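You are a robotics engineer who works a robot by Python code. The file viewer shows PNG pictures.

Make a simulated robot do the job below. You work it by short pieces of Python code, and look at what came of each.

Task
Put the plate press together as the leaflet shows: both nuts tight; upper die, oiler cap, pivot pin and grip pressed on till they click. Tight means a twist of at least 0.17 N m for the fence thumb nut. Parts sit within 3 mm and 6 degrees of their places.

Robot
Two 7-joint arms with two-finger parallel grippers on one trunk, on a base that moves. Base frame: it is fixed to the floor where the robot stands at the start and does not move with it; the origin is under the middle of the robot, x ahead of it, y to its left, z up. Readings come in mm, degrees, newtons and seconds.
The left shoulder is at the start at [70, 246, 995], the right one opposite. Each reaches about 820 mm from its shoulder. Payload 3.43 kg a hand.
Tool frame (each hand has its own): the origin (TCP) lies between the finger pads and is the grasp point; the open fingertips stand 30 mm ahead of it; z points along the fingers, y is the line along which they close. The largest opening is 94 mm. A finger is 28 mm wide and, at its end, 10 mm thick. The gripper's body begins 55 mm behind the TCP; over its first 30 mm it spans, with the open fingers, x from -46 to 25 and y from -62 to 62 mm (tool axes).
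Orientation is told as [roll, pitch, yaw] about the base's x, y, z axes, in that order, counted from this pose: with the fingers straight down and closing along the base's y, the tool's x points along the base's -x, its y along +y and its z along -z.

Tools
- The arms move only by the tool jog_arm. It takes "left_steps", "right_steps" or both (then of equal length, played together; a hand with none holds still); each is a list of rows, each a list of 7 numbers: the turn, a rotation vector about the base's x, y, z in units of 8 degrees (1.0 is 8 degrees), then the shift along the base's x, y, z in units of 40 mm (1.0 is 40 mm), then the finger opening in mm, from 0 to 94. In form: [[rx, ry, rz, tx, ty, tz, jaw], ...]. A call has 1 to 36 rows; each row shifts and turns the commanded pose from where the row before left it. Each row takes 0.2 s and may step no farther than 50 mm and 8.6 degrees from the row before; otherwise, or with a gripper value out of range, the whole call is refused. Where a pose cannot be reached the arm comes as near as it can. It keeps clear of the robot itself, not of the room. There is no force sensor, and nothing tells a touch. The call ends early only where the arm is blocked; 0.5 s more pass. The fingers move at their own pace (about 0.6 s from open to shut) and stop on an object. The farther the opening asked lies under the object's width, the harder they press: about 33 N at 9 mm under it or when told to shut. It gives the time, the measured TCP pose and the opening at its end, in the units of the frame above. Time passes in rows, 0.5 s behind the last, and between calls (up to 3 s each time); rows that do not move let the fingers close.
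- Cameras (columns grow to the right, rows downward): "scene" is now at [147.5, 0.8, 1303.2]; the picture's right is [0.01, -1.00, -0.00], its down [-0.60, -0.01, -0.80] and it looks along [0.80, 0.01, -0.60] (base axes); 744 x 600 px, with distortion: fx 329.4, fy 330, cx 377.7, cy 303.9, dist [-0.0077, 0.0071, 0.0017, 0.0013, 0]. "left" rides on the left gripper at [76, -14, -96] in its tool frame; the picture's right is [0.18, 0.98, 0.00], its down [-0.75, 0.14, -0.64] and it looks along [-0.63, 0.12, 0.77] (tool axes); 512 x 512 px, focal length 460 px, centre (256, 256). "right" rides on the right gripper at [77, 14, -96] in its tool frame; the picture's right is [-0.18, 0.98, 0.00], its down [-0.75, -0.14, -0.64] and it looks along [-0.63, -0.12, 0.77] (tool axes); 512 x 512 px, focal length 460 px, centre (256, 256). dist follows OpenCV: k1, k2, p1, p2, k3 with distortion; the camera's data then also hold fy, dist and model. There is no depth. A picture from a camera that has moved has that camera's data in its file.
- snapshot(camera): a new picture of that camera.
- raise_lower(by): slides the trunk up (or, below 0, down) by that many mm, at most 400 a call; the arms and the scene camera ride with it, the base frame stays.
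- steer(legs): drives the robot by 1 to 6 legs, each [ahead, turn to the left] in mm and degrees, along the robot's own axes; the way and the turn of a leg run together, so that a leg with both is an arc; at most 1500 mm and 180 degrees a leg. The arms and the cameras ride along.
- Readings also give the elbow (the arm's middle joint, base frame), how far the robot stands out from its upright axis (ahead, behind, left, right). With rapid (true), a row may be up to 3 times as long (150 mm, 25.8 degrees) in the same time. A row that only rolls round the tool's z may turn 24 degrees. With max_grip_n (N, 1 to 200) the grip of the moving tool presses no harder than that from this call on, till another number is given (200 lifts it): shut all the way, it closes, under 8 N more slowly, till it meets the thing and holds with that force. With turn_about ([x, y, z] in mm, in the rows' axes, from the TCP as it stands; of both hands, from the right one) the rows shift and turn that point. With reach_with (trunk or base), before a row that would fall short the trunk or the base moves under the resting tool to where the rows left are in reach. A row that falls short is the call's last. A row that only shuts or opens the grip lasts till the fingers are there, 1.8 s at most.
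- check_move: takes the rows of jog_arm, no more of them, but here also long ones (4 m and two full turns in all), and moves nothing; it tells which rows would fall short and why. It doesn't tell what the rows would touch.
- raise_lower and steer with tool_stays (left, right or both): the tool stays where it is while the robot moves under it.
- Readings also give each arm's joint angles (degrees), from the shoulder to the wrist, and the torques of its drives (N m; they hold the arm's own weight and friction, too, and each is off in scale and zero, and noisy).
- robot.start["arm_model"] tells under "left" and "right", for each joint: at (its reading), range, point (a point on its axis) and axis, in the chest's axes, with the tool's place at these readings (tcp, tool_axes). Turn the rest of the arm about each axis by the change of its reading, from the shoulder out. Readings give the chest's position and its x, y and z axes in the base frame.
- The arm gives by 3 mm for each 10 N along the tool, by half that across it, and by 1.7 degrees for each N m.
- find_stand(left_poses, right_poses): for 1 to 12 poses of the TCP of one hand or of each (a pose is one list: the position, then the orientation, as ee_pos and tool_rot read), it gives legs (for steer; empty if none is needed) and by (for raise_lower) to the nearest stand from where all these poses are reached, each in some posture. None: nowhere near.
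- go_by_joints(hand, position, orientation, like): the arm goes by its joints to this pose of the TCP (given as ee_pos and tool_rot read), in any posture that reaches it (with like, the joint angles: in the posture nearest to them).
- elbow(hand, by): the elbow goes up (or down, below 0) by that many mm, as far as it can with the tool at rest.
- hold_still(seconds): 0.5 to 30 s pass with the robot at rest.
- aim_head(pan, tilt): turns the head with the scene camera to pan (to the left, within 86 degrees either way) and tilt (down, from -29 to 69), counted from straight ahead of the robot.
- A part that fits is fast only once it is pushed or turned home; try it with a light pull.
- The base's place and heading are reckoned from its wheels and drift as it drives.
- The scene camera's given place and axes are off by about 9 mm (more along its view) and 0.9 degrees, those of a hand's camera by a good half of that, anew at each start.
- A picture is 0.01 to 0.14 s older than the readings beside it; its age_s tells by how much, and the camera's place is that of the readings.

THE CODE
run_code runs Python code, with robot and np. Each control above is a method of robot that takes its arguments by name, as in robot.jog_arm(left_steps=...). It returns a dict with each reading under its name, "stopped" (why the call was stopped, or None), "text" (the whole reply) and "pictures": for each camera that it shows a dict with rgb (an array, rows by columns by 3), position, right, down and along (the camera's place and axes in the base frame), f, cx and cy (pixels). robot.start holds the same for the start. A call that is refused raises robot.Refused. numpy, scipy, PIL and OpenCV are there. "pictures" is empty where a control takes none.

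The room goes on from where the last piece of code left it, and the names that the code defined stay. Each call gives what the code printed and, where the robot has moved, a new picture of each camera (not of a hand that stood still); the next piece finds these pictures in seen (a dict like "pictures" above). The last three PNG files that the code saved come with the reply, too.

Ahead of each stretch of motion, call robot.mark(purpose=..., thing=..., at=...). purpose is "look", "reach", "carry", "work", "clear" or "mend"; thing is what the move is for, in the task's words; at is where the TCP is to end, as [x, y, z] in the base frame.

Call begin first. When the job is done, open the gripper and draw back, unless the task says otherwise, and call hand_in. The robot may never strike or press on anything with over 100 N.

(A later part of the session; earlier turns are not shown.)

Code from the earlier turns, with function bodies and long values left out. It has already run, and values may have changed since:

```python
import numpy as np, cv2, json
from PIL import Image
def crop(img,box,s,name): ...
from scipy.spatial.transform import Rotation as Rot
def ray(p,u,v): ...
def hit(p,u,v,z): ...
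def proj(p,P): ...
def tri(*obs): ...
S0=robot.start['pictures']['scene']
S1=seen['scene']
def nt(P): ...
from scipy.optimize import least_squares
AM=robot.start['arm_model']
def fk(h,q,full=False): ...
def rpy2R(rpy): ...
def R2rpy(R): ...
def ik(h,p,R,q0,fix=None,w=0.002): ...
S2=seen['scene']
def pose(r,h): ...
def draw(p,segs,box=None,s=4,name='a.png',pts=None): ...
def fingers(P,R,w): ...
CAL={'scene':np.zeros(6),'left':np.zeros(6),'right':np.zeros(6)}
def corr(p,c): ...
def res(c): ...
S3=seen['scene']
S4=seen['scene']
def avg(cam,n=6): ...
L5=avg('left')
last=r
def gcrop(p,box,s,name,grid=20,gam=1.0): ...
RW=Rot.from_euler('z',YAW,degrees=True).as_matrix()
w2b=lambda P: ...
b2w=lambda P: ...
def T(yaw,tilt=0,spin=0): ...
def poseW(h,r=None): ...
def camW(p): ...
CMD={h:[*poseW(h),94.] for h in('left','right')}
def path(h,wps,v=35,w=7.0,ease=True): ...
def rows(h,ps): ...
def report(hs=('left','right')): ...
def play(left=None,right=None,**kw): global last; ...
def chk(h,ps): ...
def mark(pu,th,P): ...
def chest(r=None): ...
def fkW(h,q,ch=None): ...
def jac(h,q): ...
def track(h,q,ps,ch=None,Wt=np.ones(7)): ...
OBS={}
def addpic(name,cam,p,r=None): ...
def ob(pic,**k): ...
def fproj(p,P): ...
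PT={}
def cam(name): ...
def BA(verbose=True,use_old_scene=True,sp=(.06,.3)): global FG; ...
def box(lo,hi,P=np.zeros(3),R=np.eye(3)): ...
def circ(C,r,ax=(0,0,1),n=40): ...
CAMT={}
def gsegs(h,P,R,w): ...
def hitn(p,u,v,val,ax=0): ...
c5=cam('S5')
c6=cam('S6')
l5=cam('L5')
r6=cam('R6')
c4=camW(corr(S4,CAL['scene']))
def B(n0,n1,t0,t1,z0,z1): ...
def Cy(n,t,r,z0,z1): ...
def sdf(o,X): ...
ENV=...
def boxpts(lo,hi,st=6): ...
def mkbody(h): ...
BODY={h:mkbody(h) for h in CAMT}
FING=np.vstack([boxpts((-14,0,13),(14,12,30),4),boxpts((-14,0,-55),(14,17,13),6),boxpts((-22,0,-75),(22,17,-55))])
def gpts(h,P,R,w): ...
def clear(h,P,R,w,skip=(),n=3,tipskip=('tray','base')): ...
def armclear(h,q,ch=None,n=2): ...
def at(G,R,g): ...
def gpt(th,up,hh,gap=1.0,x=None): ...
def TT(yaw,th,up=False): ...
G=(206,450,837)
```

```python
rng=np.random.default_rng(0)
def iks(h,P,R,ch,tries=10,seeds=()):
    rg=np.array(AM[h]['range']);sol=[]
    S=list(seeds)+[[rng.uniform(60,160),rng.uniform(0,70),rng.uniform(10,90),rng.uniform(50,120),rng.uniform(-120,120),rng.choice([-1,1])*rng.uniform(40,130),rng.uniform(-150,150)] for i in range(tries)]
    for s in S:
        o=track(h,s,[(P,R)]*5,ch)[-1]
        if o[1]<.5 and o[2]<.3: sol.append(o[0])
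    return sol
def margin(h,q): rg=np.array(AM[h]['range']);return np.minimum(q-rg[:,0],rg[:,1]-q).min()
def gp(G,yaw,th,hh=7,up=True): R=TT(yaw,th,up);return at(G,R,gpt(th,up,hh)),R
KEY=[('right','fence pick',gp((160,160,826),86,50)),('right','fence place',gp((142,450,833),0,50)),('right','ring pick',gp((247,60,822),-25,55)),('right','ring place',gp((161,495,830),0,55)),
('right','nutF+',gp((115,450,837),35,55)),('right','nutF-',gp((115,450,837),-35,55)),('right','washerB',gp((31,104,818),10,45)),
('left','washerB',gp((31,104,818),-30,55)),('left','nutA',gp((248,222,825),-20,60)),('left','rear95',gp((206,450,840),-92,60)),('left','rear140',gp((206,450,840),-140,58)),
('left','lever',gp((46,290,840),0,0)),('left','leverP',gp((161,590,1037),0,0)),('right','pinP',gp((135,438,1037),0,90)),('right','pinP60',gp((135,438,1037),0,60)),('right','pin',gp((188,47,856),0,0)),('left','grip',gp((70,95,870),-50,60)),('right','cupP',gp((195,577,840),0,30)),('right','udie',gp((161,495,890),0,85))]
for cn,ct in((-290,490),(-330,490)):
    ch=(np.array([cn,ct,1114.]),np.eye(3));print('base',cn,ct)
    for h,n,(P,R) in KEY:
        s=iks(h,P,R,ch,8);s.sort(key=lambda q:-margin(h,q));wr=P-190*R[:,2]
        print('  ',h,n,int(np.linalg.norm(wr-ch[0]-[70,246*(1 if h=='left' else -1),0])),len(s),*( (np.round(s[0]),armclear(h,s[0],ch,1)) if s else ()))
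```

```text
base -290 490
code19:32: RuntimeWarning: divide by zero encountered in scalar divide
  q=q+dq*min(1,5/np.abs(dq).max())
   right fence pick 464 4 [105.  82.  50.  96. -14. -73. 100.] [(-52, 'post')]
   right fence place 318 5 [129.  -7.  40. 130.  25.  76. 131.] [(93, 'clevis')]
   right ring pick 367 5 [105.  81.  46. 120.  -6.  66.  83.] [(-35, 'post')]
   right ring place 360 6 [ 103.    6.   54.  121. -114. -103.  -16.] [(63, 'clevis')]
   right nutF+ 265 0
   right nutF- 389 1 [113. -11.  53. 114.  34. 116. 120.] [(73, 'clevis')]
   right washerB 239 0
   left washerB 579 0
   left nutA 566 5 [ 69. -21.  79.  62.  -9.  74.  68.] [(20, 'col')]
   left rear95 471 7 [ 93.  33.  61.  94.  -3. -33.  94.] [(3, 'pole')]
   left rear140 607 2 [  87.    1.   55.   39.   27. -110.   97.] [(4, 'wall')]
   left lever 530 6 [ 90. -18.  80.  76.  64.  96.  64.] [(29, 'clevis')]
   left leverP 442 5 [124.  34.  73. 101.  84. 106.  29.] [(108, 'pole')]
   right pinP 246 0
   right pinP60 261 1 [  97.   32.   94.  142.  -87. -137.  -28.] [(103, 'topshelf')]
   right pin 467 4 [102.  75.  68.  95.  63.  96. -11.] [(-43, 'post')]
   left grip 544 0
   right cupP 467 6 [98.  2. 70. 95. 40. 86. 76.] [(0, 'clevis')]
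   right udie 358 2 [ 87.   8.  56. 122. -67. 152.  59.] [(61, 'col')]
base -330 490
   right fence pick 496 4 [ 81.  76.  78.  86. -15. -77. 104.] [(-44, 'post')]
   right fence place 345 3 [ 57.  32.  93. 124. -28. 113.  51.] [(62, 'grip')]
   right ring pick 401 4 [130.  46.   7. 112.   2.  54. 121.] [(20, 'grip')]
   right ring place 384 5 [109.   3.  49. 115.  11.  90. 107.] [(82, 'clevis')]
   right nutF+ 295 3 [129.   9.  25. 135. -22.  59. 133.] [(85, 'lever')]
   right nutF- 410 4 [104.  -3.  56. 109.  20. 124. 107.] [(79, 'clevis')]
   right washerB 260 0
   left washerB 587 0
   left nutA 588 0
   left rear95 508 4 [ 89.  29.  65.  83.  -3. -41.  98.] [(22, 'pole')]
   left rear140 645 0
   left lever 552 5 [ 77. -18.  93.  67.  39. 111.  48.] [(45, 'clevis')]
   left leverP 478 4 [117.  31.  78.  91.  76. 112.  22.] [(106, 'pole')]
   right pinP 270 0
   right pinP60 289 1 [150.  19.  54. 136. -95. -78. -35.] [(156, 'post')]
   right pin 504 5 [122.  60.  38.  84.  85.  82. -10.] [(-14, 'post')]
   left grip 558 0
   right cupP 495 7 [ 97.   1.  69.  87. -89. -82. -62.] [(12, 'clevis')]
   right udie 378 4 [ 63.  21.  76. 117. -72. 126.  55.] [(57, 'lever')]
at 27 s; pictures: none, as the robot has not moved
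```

```python
def rodr(a,th):
    K=np.array([[0,-a[2],a[1]],[a[2],0,-a[0]],[-a[1],a[0],0]])
    return np.eye(3)+np.sin(th)[:,None,None]*K+(1-np.cos(th))[:,None,None]*(K@K)
def vfk(h,Q):
    m=AM[h];N=len(Q);R=np.tile(np.eye(3),(N,1,1));Tt=np.zeros((N,3));ax=[];pt=[]
    for i in range(7):
        a=np.array(m['axis'][i]);a=a/np.linalg.norm(a);p=np.array(m['point'][i])
        pt.append(R@p+Tt);ax.append(R@a);Ri=rodr(a,np.radians(Q[:,i]-m['at'][i]))
        Tt=Tt+np.einsum('nij,nj->ni',R,p-Ri@p);R=R@Ri
    tcp=R@np.array(m['tcp'])+Tt;Rt=R@np.array(m['tool_axes']).T
    ax=np.stack(ax,1);pt=np.stack(pt,1)
    J=np.concatenate([np.cross(ax,tcp[:,None]-pt)/1000,ax*.25],2).transpose(0,2,1)
    return tcp,Rt,pt,J
def vik(h,P,R,Q,it=40,mg=4):
    rg=np.array(AM[h]['range']);lo=rg[:,0]+mg;hi=rg[:,1]-mg;Q=np.clip(Q,lo,hi)
    for k in range(it):
        t,Rt,pt,J=vfk(h,Q);e=np.concatenate([(P-t)/1000,.25*Rot.from_matrix(R@Rt.transpose(0,2,1)).as_rotvec()],1)
        w=np.ones_like(Q)
        for j in range(2):
            Jw=J*w[:,None,:];dq=np.degrees(np.einsum('nji,nj->ni',Jw,np.linalg.solve(Jw@Jw.transpose(0,2,1)+1e-5*np.eye(6),e[...,None])[...,0]))
            w=np.where(((Q<=lo+1e-6)&(dq<0))|((Q>=hi-1e-6)&(dq>0)),0,w)
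        Q=np.clip(Q+dq*np.minimum(1,25/(np.abs(dq).max(1,keepdims=True)+1e-9)),lo,hi)
    t,Rt,pt,J=vfk(h,Q)
    ok=(np.linalg.norm(P-t,axis=1)<.6)&(Rot.from_matrix(R@Rt.transpose(0,2,1)).magnitude()<.006)
    return Q,ok,pt
BIG=['bench','wall','ledge','leaf','ledge2','leaf2','post','post2','topshelf','spools','pole','col','clevis','boss']
def varm(ptW,keys=None):
    S=[];Rr=[]
    for a,b,r0,r1 in((1,3,62,62),(3,4,68,55),(4,5,48,52)):
        for s in np.linspace(0,1,6):S.append(ptW[:,a]*(1-s)+ptW[:,b]*s);Rr.append(r0+(r1-r0)*s)
    S=np.stack(S,1);X=S.reshape(-1,3)
    return np.min([(sdf(ENV[k],X).reshape(S.shape[:2])-Rr).min(1) for k in (keys or BIG)],0)
def seeds(N): return np.stack([rng.uniform(40,165,N),rng.uniform(-15,80,N),rng.uniform(0,110,N),rng.uniform(50,130,N),rng.uniform(-130,130,N),rng.choice([-1,1],N)*rng.uniform(30,140,N),rng.uniform(-160,160,N)],1)
def solve(h,P,R,ch,N=60):
    c,M=ch;Q,ok,pt=vik(h,np.tile(M.T@(P-c),(N,1)),np.tile(M.T@R,(N,1,1)),seeds(N));Q=Q[ok];pt=pt[ok]@M.T+c
    return Q,pt,(varm(pt) if len(Q) else np.zeros(0))
import time;t0=time.time()
cands=[(-316,380,1.4),(-330,440,0),(-300,480,0),(-340,480,0),(-300,520,-10),(-300,450,-10)]
for h,n,(P,R) in KEY:
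    s=''
    for cn,ct,hd in cands:
        s+=' |'
        for z in(1000,1114,1240):
            Q,pt,cl=solve(h,P,R,(np.array([cn,ct,z*1.]),Rot.from_euler('z',hd,degrees=True).as_matrix()),30)
            s+='%4d'%min(cl.max(),99) if len(Q) else '   -'
    print('%5s %-12s'%(h,n),s)
print(time.time()-t0)
```

```text
right fence pick    |  34  99  90 |  99  99  99 |  99  99  99 |  99  99  99 |  21  99  99 |  99  99  99
right fence place   |  99  99  99 |  99  99  99 |  99  99  99 |  99  99  99 |  99  99  99 |  99  99  99
right ring pick     |  96  96  96 |  96  92  96 |  96  96  96 |  96  96  96 |  96  96  96 |  96  35  87
right ring place    |  99  86  99 |  99  99  99 |  99  96  99 |  99  99  99 |  99  99  99 |  99  93  99
right nutF+         |  99  99  99 |  99  99  99 |   -  99  99 |  99  99  99 |   -  99  99 |  99  99  99
right nutF-         |  99  80  99 |  99  99  99 |  99  99  99 |  99  99  99 |  99  99  99 |  99  89  99
right washerB       |   -   -  78 |   -   -  78 |   -   -  78 |   -   -  78 |   -  78  78 |   -   -  76
 left washerB       |   -  99  99 |   -   -   - |   -   -   - |   -   -   - |   -   -   - |   -   -   -
 left nutA          |  38  34  48 |  32  33  39 |  18  31   - |  30   -   - |  19  33   - |  34  23  45
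 left rear95        |  68  68  68 |  68  68  67 |  68  65  61 |  68  68  68 |  68  59  46 |  68  62  56
 left rear140       |   4   5   - |   4   -   - |   4   4   - |   -   -   - |   4   4   - |   4   4   4
 left lever         |  86  86  79 |  82  71  80 |  58  53  68 |  62  61  65 |  62  54  68 |  86  82  74
 left leverP        |  99  99  99 |  99  99  99 |  99  99  99 |  99  99  99 |  99  99  99 |  99  99  99
right pinP          |  99  99  99 |  99  99  99 |   -   -  99 |  99  99  99 |   -   -  99 |  99  99  99
right pinP60        |  99  99  99 |  99  99  99 |  99  99  99 |  99  99  99 |  99  99  99 |  99  99  99
right pin           |  46  46  46 |  46  46  46 |  46  46  46 |  45  46  46 |  46  46  46 |  46  45  46
 left grip          |  99  86  99 |  82  99  99 |   -   -   - |   -   -   - |   -   -   - |  93  61  99
right cupP          |  23  27   - |  47  40  48 |  55  49  44 |  55  52  46 |  55  47  46 |  30  35  41
right udie          |  73  73  73 |  73  73  73 |  73  73  73 |  73  73  73 |  73  73  73 |  73  73  73
10.146698474884033
at 27 s; pictures: none, as the robot has not moved
```

```python
import warnings;warnings.filterwarnings('ignore')
PLACED={k:ENV.pop(k) for k in('fenceP','fenceB','ringP','ldieP')}
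def qnow(h): return np.array(last[h+'_joint angles'])
def armpts(h,q,ch=None):
    t,R,p=fkW(h,q,ch);S=[];Rr=[]
    for a,b,r0,r1 in((p[1],p[3],62,62),(p[3],p[4],68,55),(p[4],p[5],48,52),(p[5],p[5]+R[:,2]*80,50,45)):
        for s in np.linspace(0,1,7):S.append(a+(b-a)*s);Rr.append(r0+(r1-r0)*s)
    for y in(-35,35):
        for z in(-80,-40,0,15):S.append(t+R@[-5,y,z]);Rr.append(35 if z<-30 else 22)
    S.append(t+R@CAMT[h][0]);Rr.append(25)
    return np.array(S),np.array(Rr)
def other(h): return 'left' if h=='right' else 'right'
def armarm(h,q,qo=None,ch=None):
    a,ra=armpts(h,q,ch);b,rb=armpts(other(h),qnow(other(h)) if qo is None else qo,ch)
    return int((np.linalg.norm(a[:,None]-b[None],axis=2)-ra[:,None]-rb[None]).min())
def audit(h,qs,ps=None,skip=(),ch=None,qo=None,w=None,tipskip=('tray','base')):
    A={};G={};aa=999
    for i,q in enumerate(qs):
        for d,k in armclear(h,q,ch,3):
            if d<A.get(k,(999,))[0]:A[k]=(d,i)
        P,R,j=ps[i] if ps else (*fkW(h,q,ch)[:2],CMD[h][2] if w is None else w)
        for d,k in clear(h,P,R,j if w is None else w,skip,4,tipskip):
            if d<G.get(k,(999,))[0]:G[k]=(d,i)
        aa=min(aa,armarm(h,q,qo,ch))
    f=lambda D,n:sorted([(v[0],k,v[1]) for k,v in D.items()])[:n]
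    print(' arm',f(A,3),'grip',f(G,4),'arms',aa,'jmargin',round(min(margin(h,q) for q in qs)),'end q',np.round(qs[-1]).astype(int).tolist())
    return f(A,1)[0][0],f(G,1)[0][0]
def sim(h,ps,q0=None,**k):
    o=track(h,qnow(h) if q0 is None else q0,ps,k.get('ch'));e=max(a[1] for a in o)
    if e>1: print(' UNREACHED',round(e,1),[i for i,a in enumerate(o) if a[1]>1])
    audit(h,[a[0] for a in o],ps,**k);return o[-1][0]
def options(h,P,R,q0=None,ch=None,n=4,N=150,minclear=60):
    ch=ch or chest();q0=qnow(h) if q0 is None else np.array(q0);Q,pt,cl=solve(h,P,R,ch,N)
    if not len(Q): print('no solution');return []
    mg=np.array([margin(h,q) for q in Q]);cost=np.linalg.norm((Q-q0)*[1,1,1,1,.6,.6,.4],axis=1)+3*np.maximum(0,minclear-cl)+4*np.maximum(0,22-mg)
    out=[]
    for i in np.argsort(cost):
        if all(np.abs(Q[i]-o).max()>25 for o in out):
            out.append(Q[i]);print(len(out)-1,np.round(Q[i]).astype(int).tolist(),'cost',int(cost[i]),'clear',int(cl[i]),'mg',int(mg[i]),'elbow',np.round(pt[i,3]))
        if len(out)==n:break
    return out
def jpath(h,q1,q0=None,n=16): q0=qnow(h) if q0 is None else np.array(q0);return [q0+(q1-q0)*s for s in np.linspace(0,1,n)]
def goj(h,P,R,q):
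    global last
    last=robot.go_by_joints(hand=h,position=w2b(P).tolist(),orientation=R2rpy(RW@R).tolist(),like=[float(x) for x in q])
    if last['stopped']:print('STOPPED',last['stopped'])
    CMD[h]=[np.array(P,float),R,CMD[h][2]];report([h])
Pf,Rf=gp((160.6,163,826),85.7,45)
print(clear('right',Pf,Rf,40,skip=('fence',)))
Ppre=Pf+[0,-15,95]
o=options('right',Ppre,Rf)
for q in o[:3]:
    audit('right',jpath('right',q));sv=CMD['right'];CMD['right']=[Ppre,Rf,94];sim('right',path('right',[(Pf+[0,0,40],None,40),(Pf,None,40)]),q,skip=('fence',));CMD['right']=sv
```

```text
[(-1.8, 'peg1*'), (11.7, 'pin'), (15.0, 'bench*')]
0 [139, -6, -29, 108, 96, -93, 58] cost 147 clear 50 mg 16 elbow [ -29.  164. 1314.]
1 [147, 14, -17, 108, 68, -72, 61] cost 173 clear 27 mg 23 elbow [ -62.   70. 1333.]
2 [144, 6, -21, 108, -146, 79, -166] cost 310 clear 36 mg 6 elbow [ -50.  104. 1331.]
3 [151, 32, -7, 108, 42, -61, 73] cost 324 clear -25 mg 19 elbow [ -92.   -9. 1314.]
 arm [(-13, 'post', 0), (3, 'topshelf', 0), (72, 'ledge', 7)] grip [(30.4, 'ram*', 15), (54.6, 'grip*', 15), (63.9, 'grip', 13), (72.1, 'lever*', 13)] arms 219 jmargin 16 end q [139, -6, -29, 108, 96, -93, 58]
 arm [(69, 'topshelf', 0), (78, 'pin', 4), (85, 'grip', 4)] grip [(-1.8, 'peg1*', 4), (11.7, 'pin', 4), (15.0, 'bench*', 4), (15.1, 'peg2*', 4)] arms 305 jmargin 17 end q [125, -5, -25, 105, 102, -85, 47]
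 arm [(-13, 'post', 0), (3, 'topshelf', 0), (78, 'ledge', 9)] grip [(30.4, 'ram*', 15), (54.6, 'grip*', 15), (75.6, 'ram', 11), (77.7, 'peg1*', 15)] arms 219 jmargin 16 end q [147, 14, -17, 108, 68, -72, 61]
 arm [(37, 'topshelf', 0), (54, 'post', 0), (78, 'pin', 4)] grip [(-1.8, 'peg1*', 4), (11.7, 'pin', 4), (15.0, 'bench*', 4), (15.1, 'peg2*', 4)] arms 368 jmargin 27 end q [132, 17, -11, 105, 72, -63, 48]
 arm [(-13, 'post', 0), (3, 'topshelf', 0), (75, 'ledge', 9)] grip [(-19.9, 'ledge*', 7), (-3.2, 'ledge', 10), (0.1, 'ram*', 6), (15.7, 'leaf*', 7)] arms 219 jmargin 6 end q [144, 6, -21, 108, -146, 79, -166]
 arm [(48, 'topshelf', 0), (78, 'pin', 4), (84, 'post', 3)] grip [(-1.8, 'peg1*', 4), (11.7, 'pin', 4), (15.0, 'bench*', 4), (15.1, 'peg2*', 4)] arms 368 jmargin 1 end q [130, 11, -15, 105, -137, 68, -171]
at 27 s; pictures: none, as the robot has not moved
```

```python
q=o[0]
print([armclear('right',x,n=1) for x in jpath('right',q,n=6)])
mark('reach','fence',Ppre)
goj('right',Ppre,Rf,q)
R7=avg('right');addpic('R7','right',R7);S7=avg('scene');addpic('S7','scene',S7)
gcrop(R7,(0,0,512,380),2.6,'a.png',gam=.8)
```

```text
[[(-13, 'post')], [(17, 'post')], [(49, 'post')], [(74, 'ledge')], [(80, 'topshelf')], [(51, 'topshelf')]]
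right P [160.  136.8 945.6] err [ 0.2  0.1 -0.5] rot err [0.  0.1 0.3] jaw 93.7 elbow [ -36.2  148.2 1319.3] q [140.1, -3.4, -26.8, 108.3, 92.2, -89.3, 58.0]
at 30 s; pictures: scene, right, a.png
```

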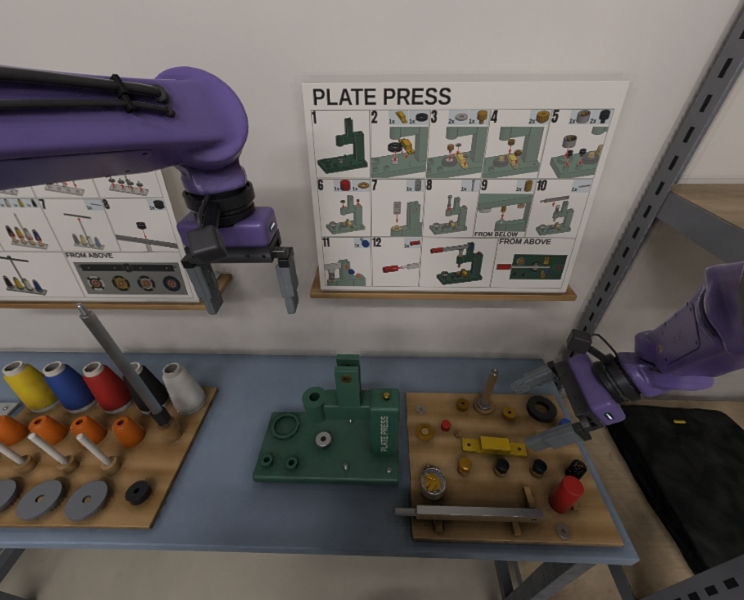

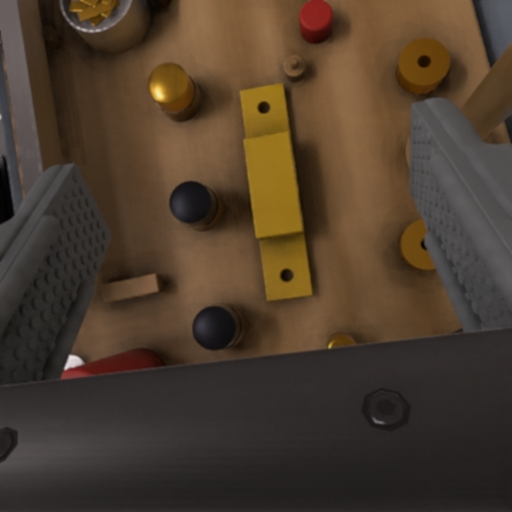

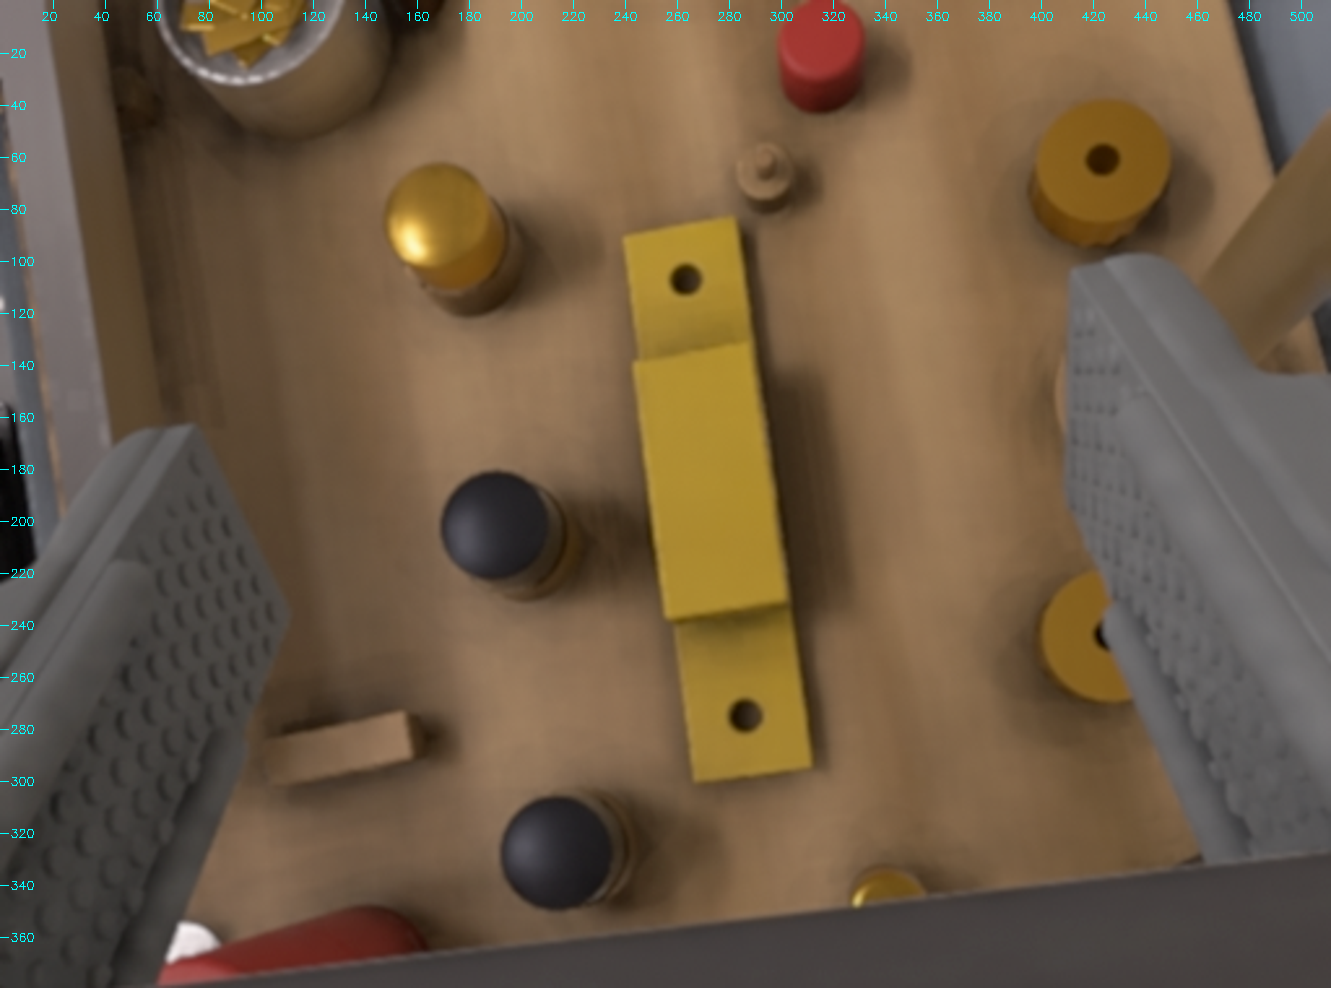

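```python
from scipy.ndimage import map_coordinates,gaussian_filter
def samp(img,uv): return np.stack([map_coordinates(img[...,c],[uv[...,1],uv[...,0]],order=1,mode='nearest') for c in range(3)],-1)
def edges(p,pts3,nrm3,rad=3.,pol=0,img=None):
    img=gaussian_filter(p['rgb'].astype(float),(.5,.5,0)) if img is None else img
    uv=fproj(p,pts3);tg=fproj(p,pts3+nrm3[1]*.1)-uv;nv=np.stack([tg[:,1],-tg[:,0]],1);nv/=np.linalg.norm(nv,axis=1,keepdims=True)
    nv*=np.sign(((fproj(p,pts3+nrm3[0]*.1)-uv)*nv).sum(1))[:,None]
    s=np.arange(-rad,rad+.01,.2);U=uv[:,None]+nv[:,None]*s[None,:,None]
    d=samp(img,U+nv[:,None]*.7)-samp(img,U-nv[:,None]*.7)
    g=np.linalg.norm(d,axis=2) if pol==0 else pol*d.sum(2)
    g=gaussian_filter(g,(0,2));i=g.argmax(1);ok=(i>0)&(i<len(s)-1)&(uv>1).all(1)&(uv[:,0]<img.shape[1]-2)&(uv[:,1]<img.shape[0]-2)
    return U[np.arange(len(i)),i],g.max(1)*ok,nv
def fitc(p,C,r,ax=(0,0,1),arc=(0,360),rad=3.,pol=0,fixr=False,it=3):
    "fit a circle of known plane in one picture; arc in degrees from u axis (for ax z: from +n toward +t)"
    ax=np.array(ax,float);ax/=np.linalg.norm(ax);u=np.array([1.,0,0]) if abs(ax[0])<.9 else np.array([0,1.,0]);u=u-ax*(u@ax);u/=np.linalg.norm(u);v=np.cross(ax,u)
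    arcs=arc if isinstance(arc,list) else [arc]
    a=np.radians(np.concatenate([np.arange(x,y,5) for x,y in arcs]));N=np.outer(np.cos(a),u)+np.outer(np.sin(a),v);Tg=np.cross(ax,N);C=np.array(C,float)
    img=gaussian_filter(p['rgb'].astype(float),(.5,.5,0))
    for k in range(it):
        E,g,nv=edges(p,C+r*N,(N,Tg),rad if k==0 else min(rad,2),pol,img);w=np.clip(g/np.percentile(g,70),0,1)
        f=lambda x:((fproj(p,C+x[0]*u+x[1]*v+(r+(0 if fixr else x[2]))*N)-E)*nv).sum(1)*w
        s=least_squares(lambda x:np.r_[f(x),x[2]*1e-3],np.zeros(3),loss='cauchy',f_scale=.35);C=C+s.x[0]*u+s.x[1]*v;r=r+(0 if fixr else s.x[2])
    return C,r,float(np.median(np.abs(s.fun)))
def obc(pic,name,r,uv=None,z=None,**k):
    p=cam(pic);C=PT[name] if uv is None else hit(p,*uv,PT[name][2] if z is None else z)
    C,r,e=fitc(p,C,r,**k);uv=fproj(p,C)[0];OBS.setdefault(name,{})[pic]=uv;print(pic,name,uv,C,'r',round(r,2),'res',round(e,2));return C,r
obc('R7','fh1',3.2,(263.3,107));obc('R7','fh2',3.2,(286.2,274.7));obc('R7','nutA',3,(423.4,60.6));obc('R7','cap',7.5,(315.5,14.5),arc=(-100,100))
obc('R7','peg1',10,(190.5,201.5));obc('R7','peg2',10,(214,327.7));obc('R7','ldie',10,(168,83),arc=(0,250))
for pic in('R5','R6'):
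    obc(pic,'fh1',3.2);obc(pic,'fh2',3.2);obc(pic,'nutA',3);obc(pic,'washerA',9);obc(pic,'seat',7)
obc('R6','nutB',3);obc('R5','anvil',13);obc('S7','anvil',13);obc('S5','anvil',13);obc('S6','anvil',13)
ob('R7',fc1=(239.5,90.5),fc2=(283,82.5),fb1=(243.5,138.3),fb2=(288.3,131.3),fb3=(255.5,237.5),fb4=(302,231),wpeg=(294,63.5))
BA()
gcrop(S7,(300,100,620,295),4.5,'a.png',grid=0)
```

```text
R7 fh1 [263.4 107.1] [170.  219.4 822.1] r 3.26 res 0.02
R7 fh2 [286.3 274.9] [163.7 128.6 823.1] r 3.3 res 0.01
R7 nutA [423.7  61. ] [252.4 217.7 832. ] r 3.06 res 0.01
R7 cap [313.6  14. ] [206.  259.1 828.4] r 8.97 res 0.03
R7 peg1 [189.6 201.6] [124.5 173.9 837.9] r 10.77 res 0.02
R7 peg2 [213.2 327.6] [125.2 110.  841.2] r 10.55 res 0.02
R7 ldie [167.2  81.8] [124.6 238.8 837.5] r 10.68 res 0.08
R5 fh1 [108.4 122.9] [165.5 224.4 822.1] r 3.01 res 0.01
R5 fh2 [ 10.6 131.3] [158.8 133.5 823.1] r 3.04 res 0.01
R5 nutA [134.2 205.4] [248.3 222.7 832. ] r 2.7 res 0.0
R5 washerA [216.8 180.1] [240.4 307.9 818.6] r 10.22 res 0.2
R5 seat [199.9 134.7] [186.3 304.9 829.3] r 6.66 res 0.01
R6 fh1 [288.9 143.8] [165.5 224.4 822.1] r 3.12 res 0.02
R6 fh2 [174.6 155.1] [158.8 133.6 823.1] r 3.12 res 0.0
R6 nutA [301.4 242.2] [248.2 222.7 832. ] r 2.87 res 0.01
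R6 washerA [399.2 212.6] [240.6 307.6 818.6] r 10.17 res 0.18
R6 seat [397.  155.1] [186.3 305.1 829.3] r 6.72 res 0.01
R6 nutB [194.6 237.6] [228.3 134.1 833.6] r 2.78 res 0.0
R5 anvil [421.8  76.1] [160.3 495.  840.3] r 14.29 res 0.14
S7 anvil [322.8 438.5] [159.7 495.2 840.3] r 14.16 res 0.02
S5 anvil [322.9 438.5] [160.  495.3 840.3] r 14.11 res 0.01
S6 anvil [323.2 438.4] [159.8 495.1 840.3] r 14.07 res 0.02
scene [1.11, -0.02, 0.19, 4.3, -6.94, 14.4] [0.22, 0.25, 0.16, 2.58, 1.96, 1.23]
left [-0.03, 0.03, -0.15, 1.3, 1.76, 0.93] [0.49, 0.47, 0.2, 1.37, 1.36, 1.65]
right [0.11, -0.55, -0.2, 6.05, 4.16, 10.4] [0.17, 0.14, 0.14, 0.44, 0.73, 1.46]
finger [-0.2  0.9  0.2] cost 26.5
outliers [('S5', 'spring', array([ 1.4, -0.4])), ('R6', 'finger', array([0.1, 1.3])), ('R6', 'finger', array([ 0.6, -1.6]))]
fh2 [162.3 129.8 815.2] +- [0.5 0.7 1.6] 4
fh1 [169.  222.  814.7] +- [0.5 0.6 1.5] 4
washerA [245.1 306.1 811.2] +- [1.1 0.7 2. ] 3
seat [189.7 303.6 823.1] +- [0.8 0.7 1.8] 3
cap [205.4 260.9 823.2] +- [0.6 0.7 1.4] 4
nutA [252.6 220.1 825. ] +- [0.7 0.7 1.5] 4
wpeg [190.2 239.2 819.6] +- [0.6 0.6 1.4] 3
ldie [123.6 240.1 833.3] +- [0.6 0.8 1.7] 4
peg1 [122.9 175.5 832. ] +- [0.6 0.7 1.8] 4
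peg2 [123.1 110.8 833. ] +- [0.7 0.9 2.3] 3
bolt [115.6 373.2 822.6] +- [0.9 1.  2.7] 3
fc1 [158. 235. 814.] +- [0.5 0.6 1.4] 3
fc2 [181.9 232.9 814.2] +- [0.6 0.6 1.5] 3
fb1 [156.  203.2 826.1] +- [0.5 0.6 1.4] 4
fb2 [179.4 200.9 827. ] +- [0.5 0.6 1.5] 4
fb3 [152.  151.1 826.9] +- [0.5 0.6 1.5] 4
fb4 [175.5 148.9 828.1] +- [0.5 0.6 1.5] 4
nutB [231.8 130.8 827.6] +- [3.3 2.1 6.4] 2
udie [183.9  85.8 822.3] +- [ 4.6  5.1 12. ] 2
ring [251.4  55.4 815.6] +- [5.1 4.6 9.1] 2
ramtip [258.  174.7 927.2] +- [4.4 1.5 5.7] 2
grip [ 71.9  92.6 879.2] +- [0.9 2.5 5.2] 2
spring [116.9  50.  844.6] +- [1.8 4.1 7.4] 2
anvil [166.3 497.  828.4] +- [2.6 1.6 6.1] 4
studF [119.  450.5 825.4] +- [ 3.5  2.1 11.7] 2
oiler [164. 380. 972.] +- [4.5 0.5 7.2] 3
cl1 [ 153.6  421.2 1051.7] +- [7.2 1.8 8.6] 2
cl2 [ 177.7  421.4 1049.8] +- [8.5 1.8 8.9] 2
at 30 s; pictures: a.png
```

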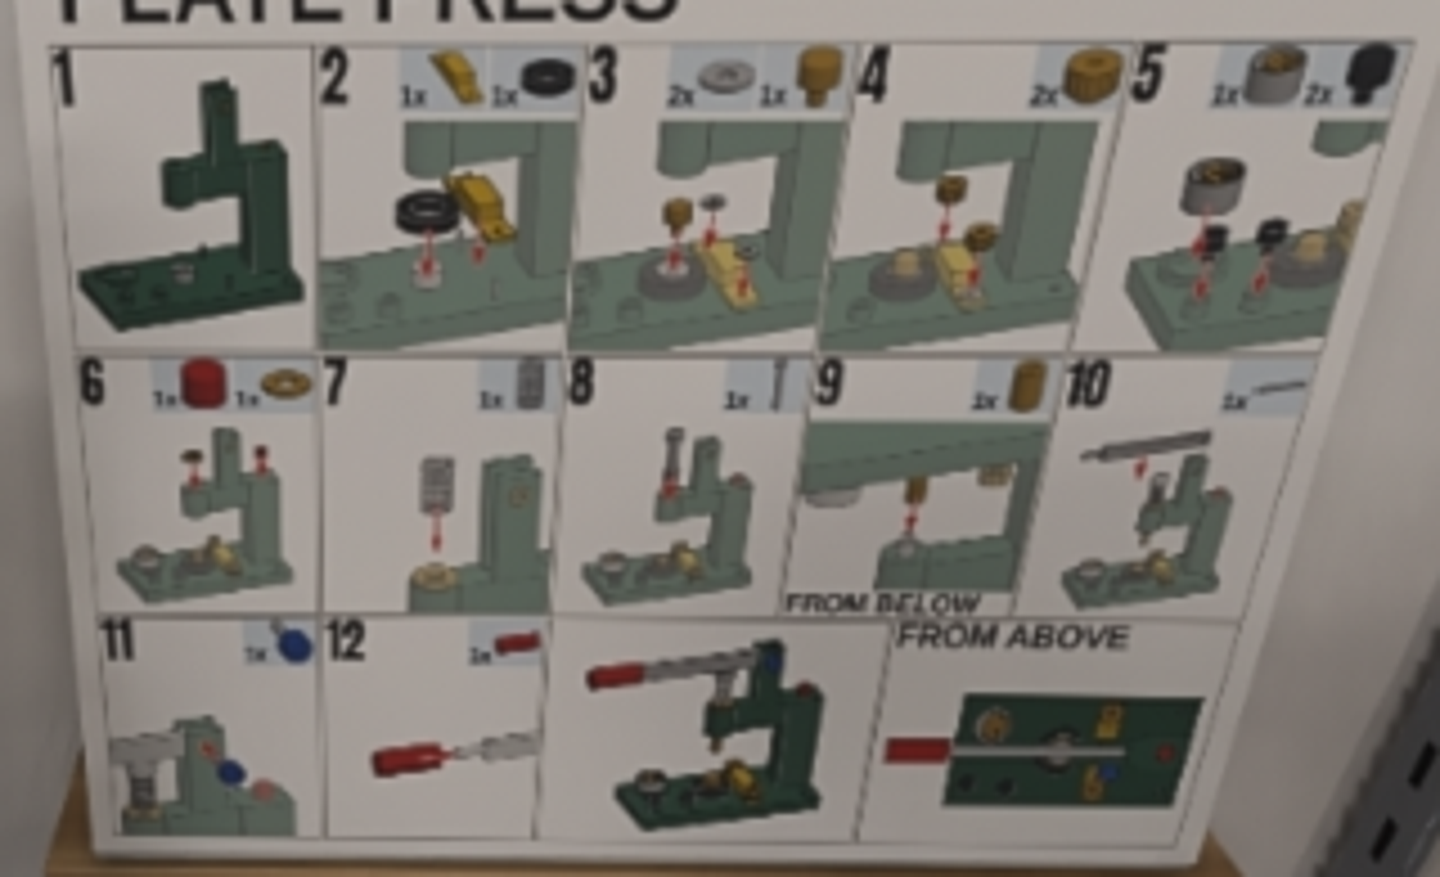

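```python
mark('look','leaflet',CMD['right'][0])
last=robot.aim_head(pan=-44,tilt=-17)
S8=avg('scene',12)
c8=camW(corr(S8,CAL['scene']));c7=cam('S7')
X=[hitn(c7,*uv,350) for uv in[(310,108),(617,108),(560,290),(320,290)]]
print(fproj(c8,np.array(X)))
```

```text
[[  -611.3    845.9]
 [   242.7    550.1]
 [   229.8    857.2]
 [-30581.5  34049.3]]
at 31 s; pictures: scene
```

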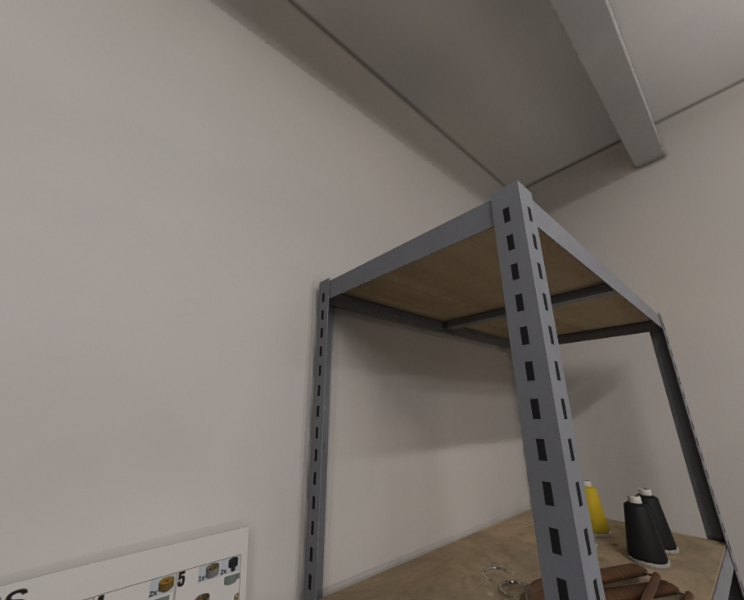

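```python
def headR(pan,tilt): return (Rot.from_euler('z',pan,degrees=True)*Rot.from_euler('y',tilt,degrees=True)).as_matrix()
HD=[(0.5,36.7,S0['position']-[0.5,.2,994.1]),(79.9,45,S1['position']-[.5,.2,994.1]),(-84.1,62,S2['position']-[.5,.2,994.1]),(35.1,45,S3['position']-[.4,.2,994.1]),(*last['head pan, tilt'],np.array(last['chest axes'])@(S8['position']-last['chest position']))]
hp=lambda x,pan,tilt:x[:3]+headR(pan,0)@[x[6],0,0]+headR(pan,tilt)@x[3:6]
sH=least_squares(lambda x:np.concatenate([hp(x,a,b)-P for a,b,P in HD]),np.zeros(7));print(sH.x,np.abs(sH.fun).max())
def headcam(pan,tilt):
    c,M=chest();p=dict(camW(S8));R=M@headR(pan,tilt);p['position']=c+M@hp(sH.x,pan,tilt);p['along']=R[:,0];p['right']=-R[:,1];p['down']=-R[:,2];return corr(p,CAL['scene'])
def aim_for(P,uv): return least_squares(lambda x:fproj(headcam(*x),np.array(P,float))[0]-uv,[0,35]).x
P2=hitn(c7,400,148,345);a=aim_for(P2,(85,85));print(P2,a,fproj(headcam(*a),np.array(X)))
last=robot.aim_head(pan=float(a[0]),tilt=float(a[1]))
S8=avg('scene',16);c8=camW(corr(S8,CAL['scene']))
def rectify(c,n0=345,t=(480,20),z=(1330,1080),s=3.):
    tt_,zz=np.meshgrid(np.arange(t[0],t[1],-1/s),np.arange(z[0],z[1],-1/s));Pn=np.stack([n0+(zz-1250)*.14,tt_,zz],-1).reshape(-1,3)
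    uv=fproj(c,Pn).reshape(*zz.shape,2).astype(np.float32);return cv2.remap(c['rgb'],uv[...,0],uv[...,1],cv2.INTER_LANCZOS4)
im=rectify(c8,t=(420,160),z=(1340,1160),s=5);Image.fromarray((255*(im/255)**.75).astype(np.uint8)).save('a.png')
```

```text
[ 49.9  -0.2 349.5 101.2   0.2  24.7   1.2] 0.4576147955066716
[ 345.   364.9 1293.6] [-34.7  48.9] [[-135.1   32.5]
 [ 310.5    6.1]
 [ 345.   202.3]
 [  86.9  294.7]]
at 33 s; pictures: scene, a.png
```

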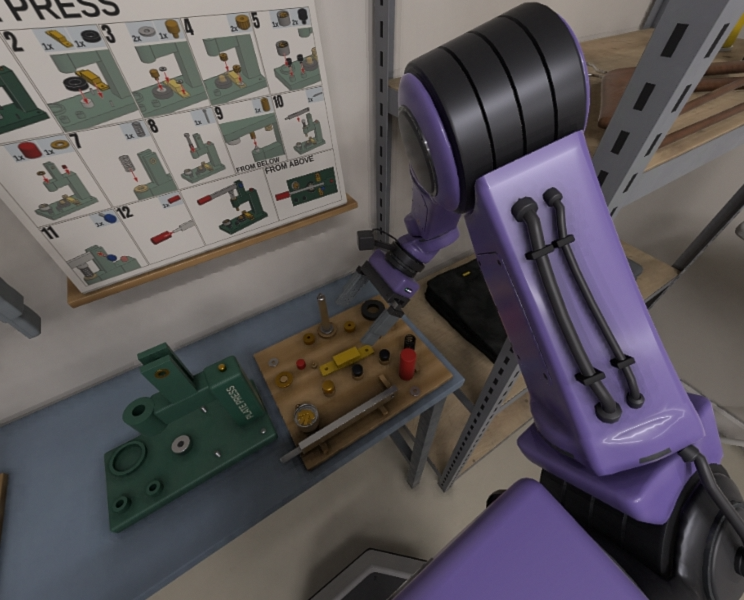

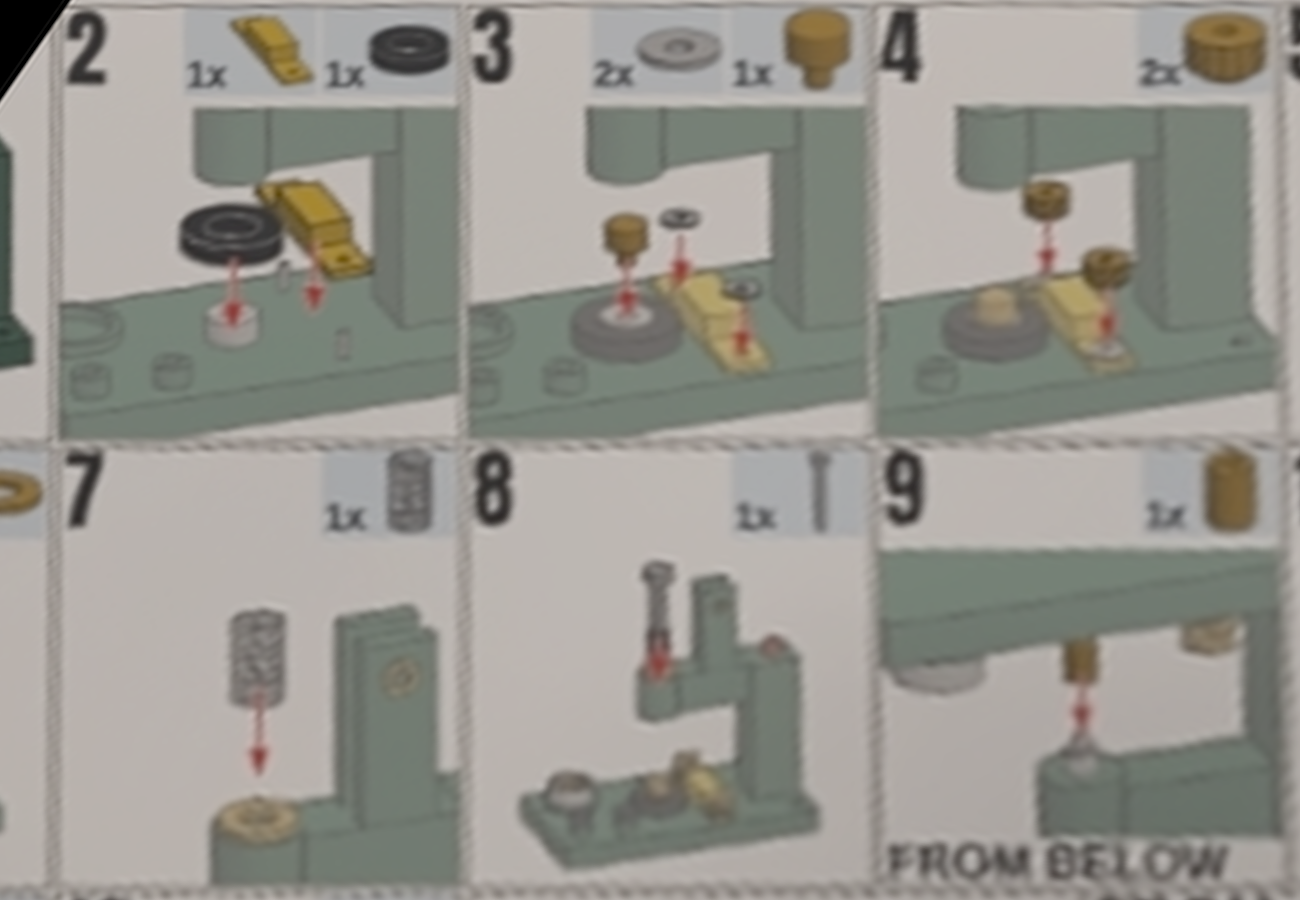

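```python
addpic('S8','scene',S8)
im=rectify(c8,t=(470,60),z=(1250,1075),s=3.4);Image.fromarray((255*(im/255)**.75).astype(np.uint8)).save('a.png')
gcrop(S8,(95,330,295,540),6,'b.png',gam=.8)
gcrop(S8,(245,280,465,480),5.5,'c.png',gam=.8)
```

```text
at 33 s; pictures: a.png, b.png, c.png
```

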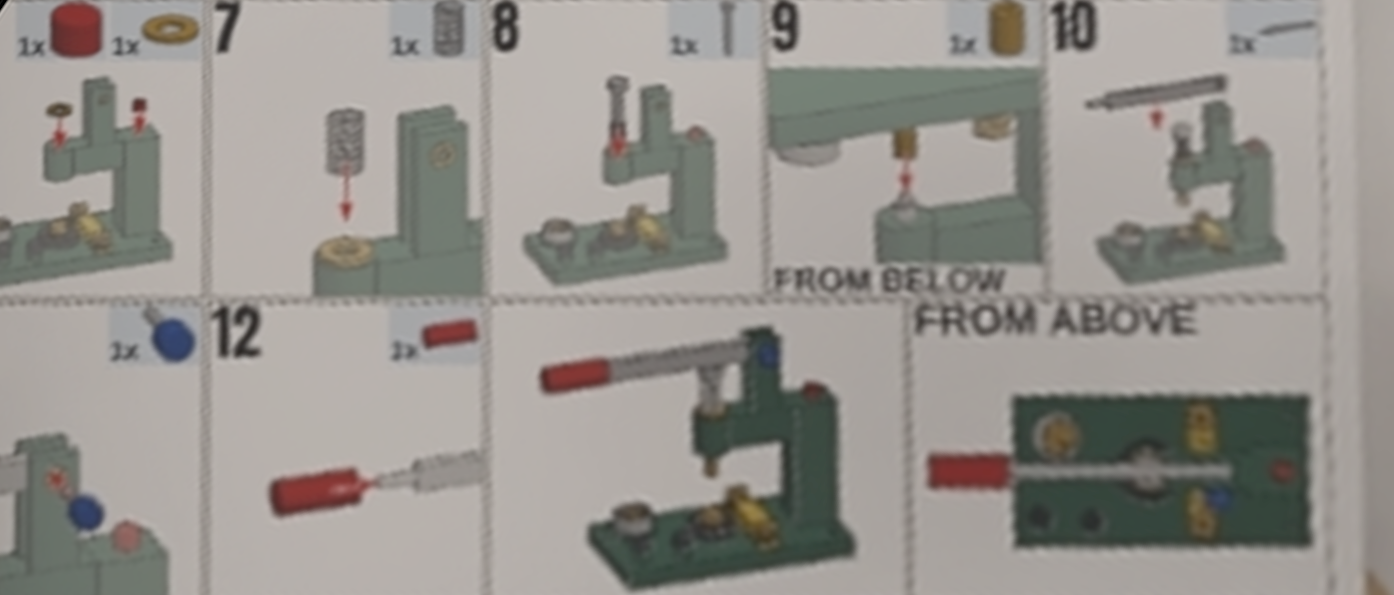

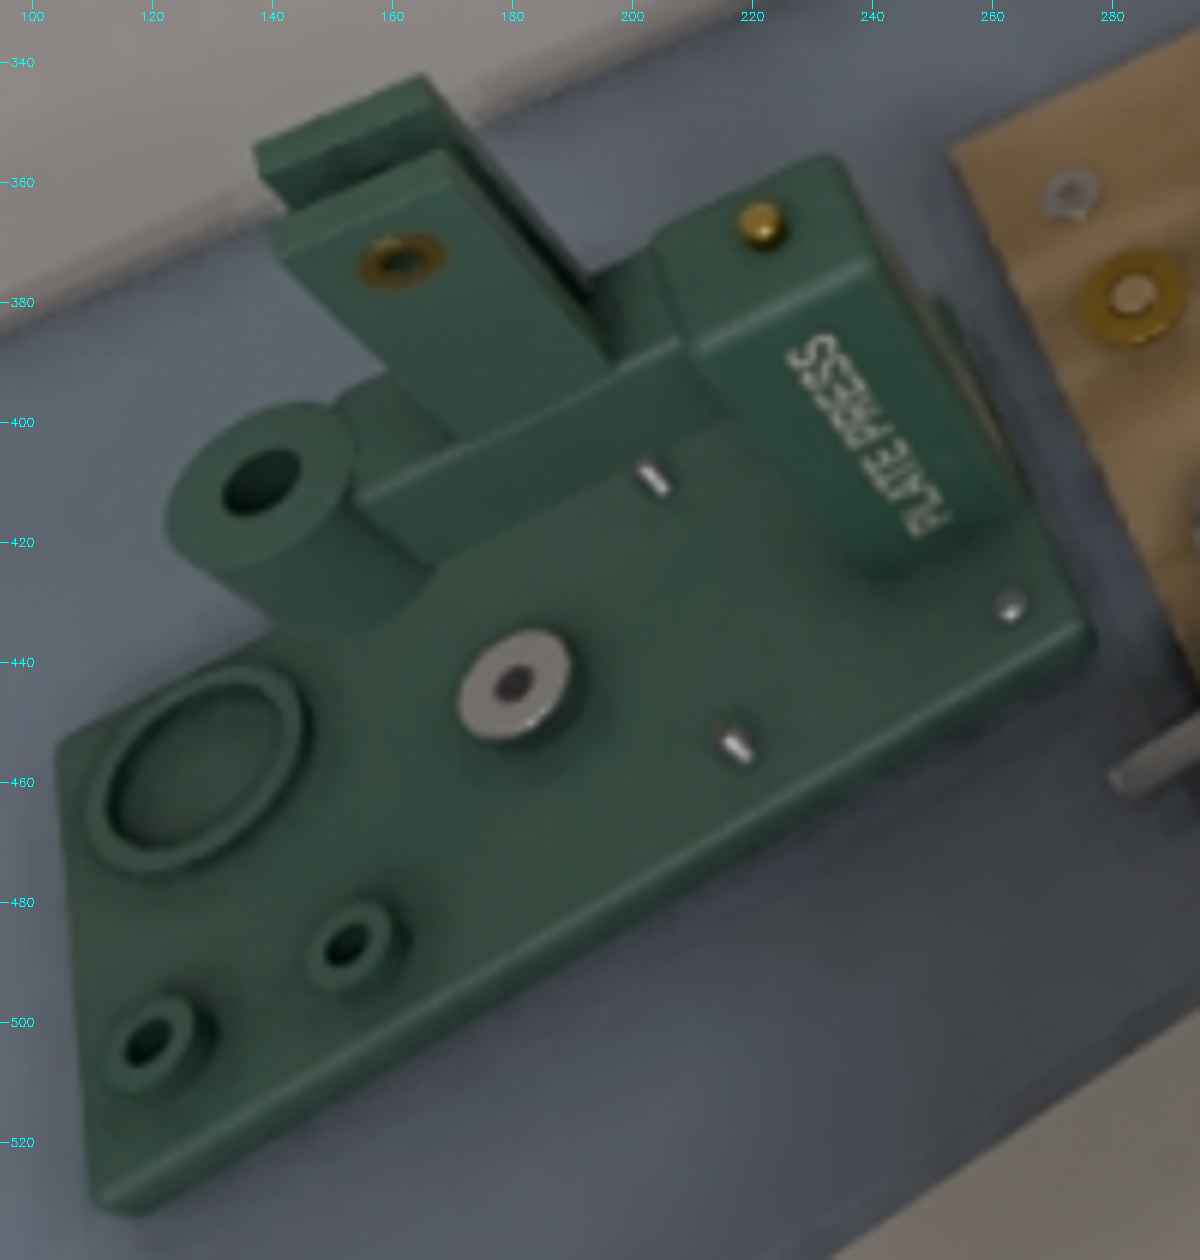

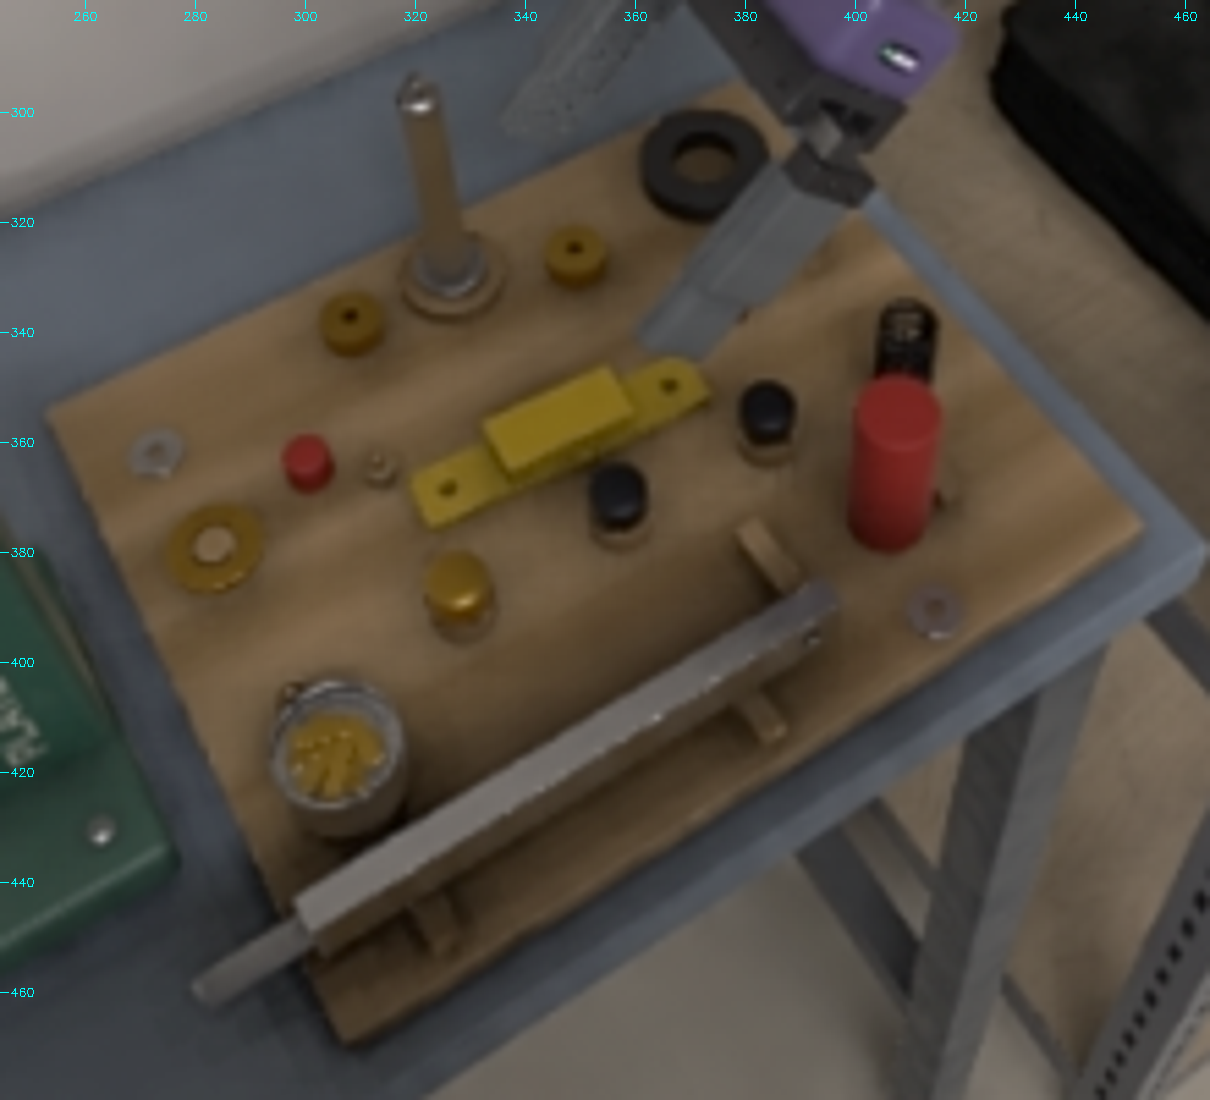

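```python
Pl,Rl=np.array([115,635,935.]),TT(-68,75,True)
o=options('left',Pl,Rl)
for q in o[:4]: audit('left',jpath('left',q))
Pw,Rw=gp((33,101,812),-30,55)
ow=options('left',Pw,Rw,q0=o[0])
Pn,Rn=gp((210,450,835),-115,58)
on=options('left',Pn,Rn,q0=o[0])
```

```text
0 [147, 44, -14, 119, 76, -66, 43] cost 76 clear 75 mg 22 elbow [-125.  844. 1270.]
1 [140, 23, -20, 119, 102, -89, 43] cost 82 clear 75 mg 24 elbow [ -64.  759. 1298.]
2 [136, 96, 23, 119, -6, -46, 95] cost 101 clear 75 mg 24 elbow [-252.  922. 1085.]
3 [154, 62, -11, 119, 50, -52, 53] cost 104 clear 75 mg 15 elbow [-177.  894. 1219.]
 arm [(-7, 'pole', 10), (72, 'tpins', 15), (80, 'leaf2', 4)] grip [(14.5, 'pole', 11), (60.1, 'tpins', 15), (62.6, 'clevis*', 5), (68.0, 'boss*', 10)] arms 332 jmargin 11 end q [147, 44, -14, 119, 76, -66, 43]
 arm [(7, 'pole', 11), (72, 'tpins', 15), (77, 'leaf2', 5)] grip [(30.6, 'boss*', 10), (31.5, 'pole', 12), (40.5, 'clevis*', 5), (44.3, 'arm*', 9)] arms 332 jmargin 11 end q [140, 23, -20, 119, 102, -89, 43]
 arm [(-18, 'pole', 9), (72, 'tpins', 15), (80, 'leaf2', 4)] grip [(-2.7, 'pole', 9), (60.1, 'tpins', 15), (60.2, 'ledge2', 6), (69.2, 'spools', 13)] arms 332 jmargin 11 end q [136, 96, 23, 119, -6, -46, 95]
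 arm [(-18, 'pole', 9), (72, 'tpins', 15), (83, 'leaf2', 4)] grip [(-2.8, 'pole', 9), (60.1, 'tpins', 15), (70.8, 'ledge2', 7), (74.9, 'spools', 13)] arms 332 jmargin 11 end q [154, 62, -11, 119, 50, -52, 53]
0 [51, -19, 81, 86, -30, 96, 50] cost 264 clear 79 mg 4 elbow [-48. 516. 945.]
1 [51, -19, 81, 86, -152, -96, -72] cost 283 clear 79 mg 4 elbow [-48. 516. 945.]
2 [25, -19, 96, 86, -49, 90, 32] cost 285 clear 83 mg 4 elbow [-133.  516.  877.]
0 [108, 0, 5, 64, 76, -95, 71] cost 185 clear 26 mg 22 elbow [  32.  635. 1176.]
1 [103, 15, 30, 64, 44, -85, 79] cost 200 clear 24 mg 37 elbow [  28.  699. 1154.]
2 [93, 25, 53, 64, 18, -83, 91] cost 211 clear 26 mg 47 elbow [  18.  740. 1114.]
3 [79, 30, 80, 64, -5, -88, 104] cost 220 clear 33 mg 53 elbow [   3.  761. 1062.]
at 33 s; pictures: none, as the robot has not moved
```

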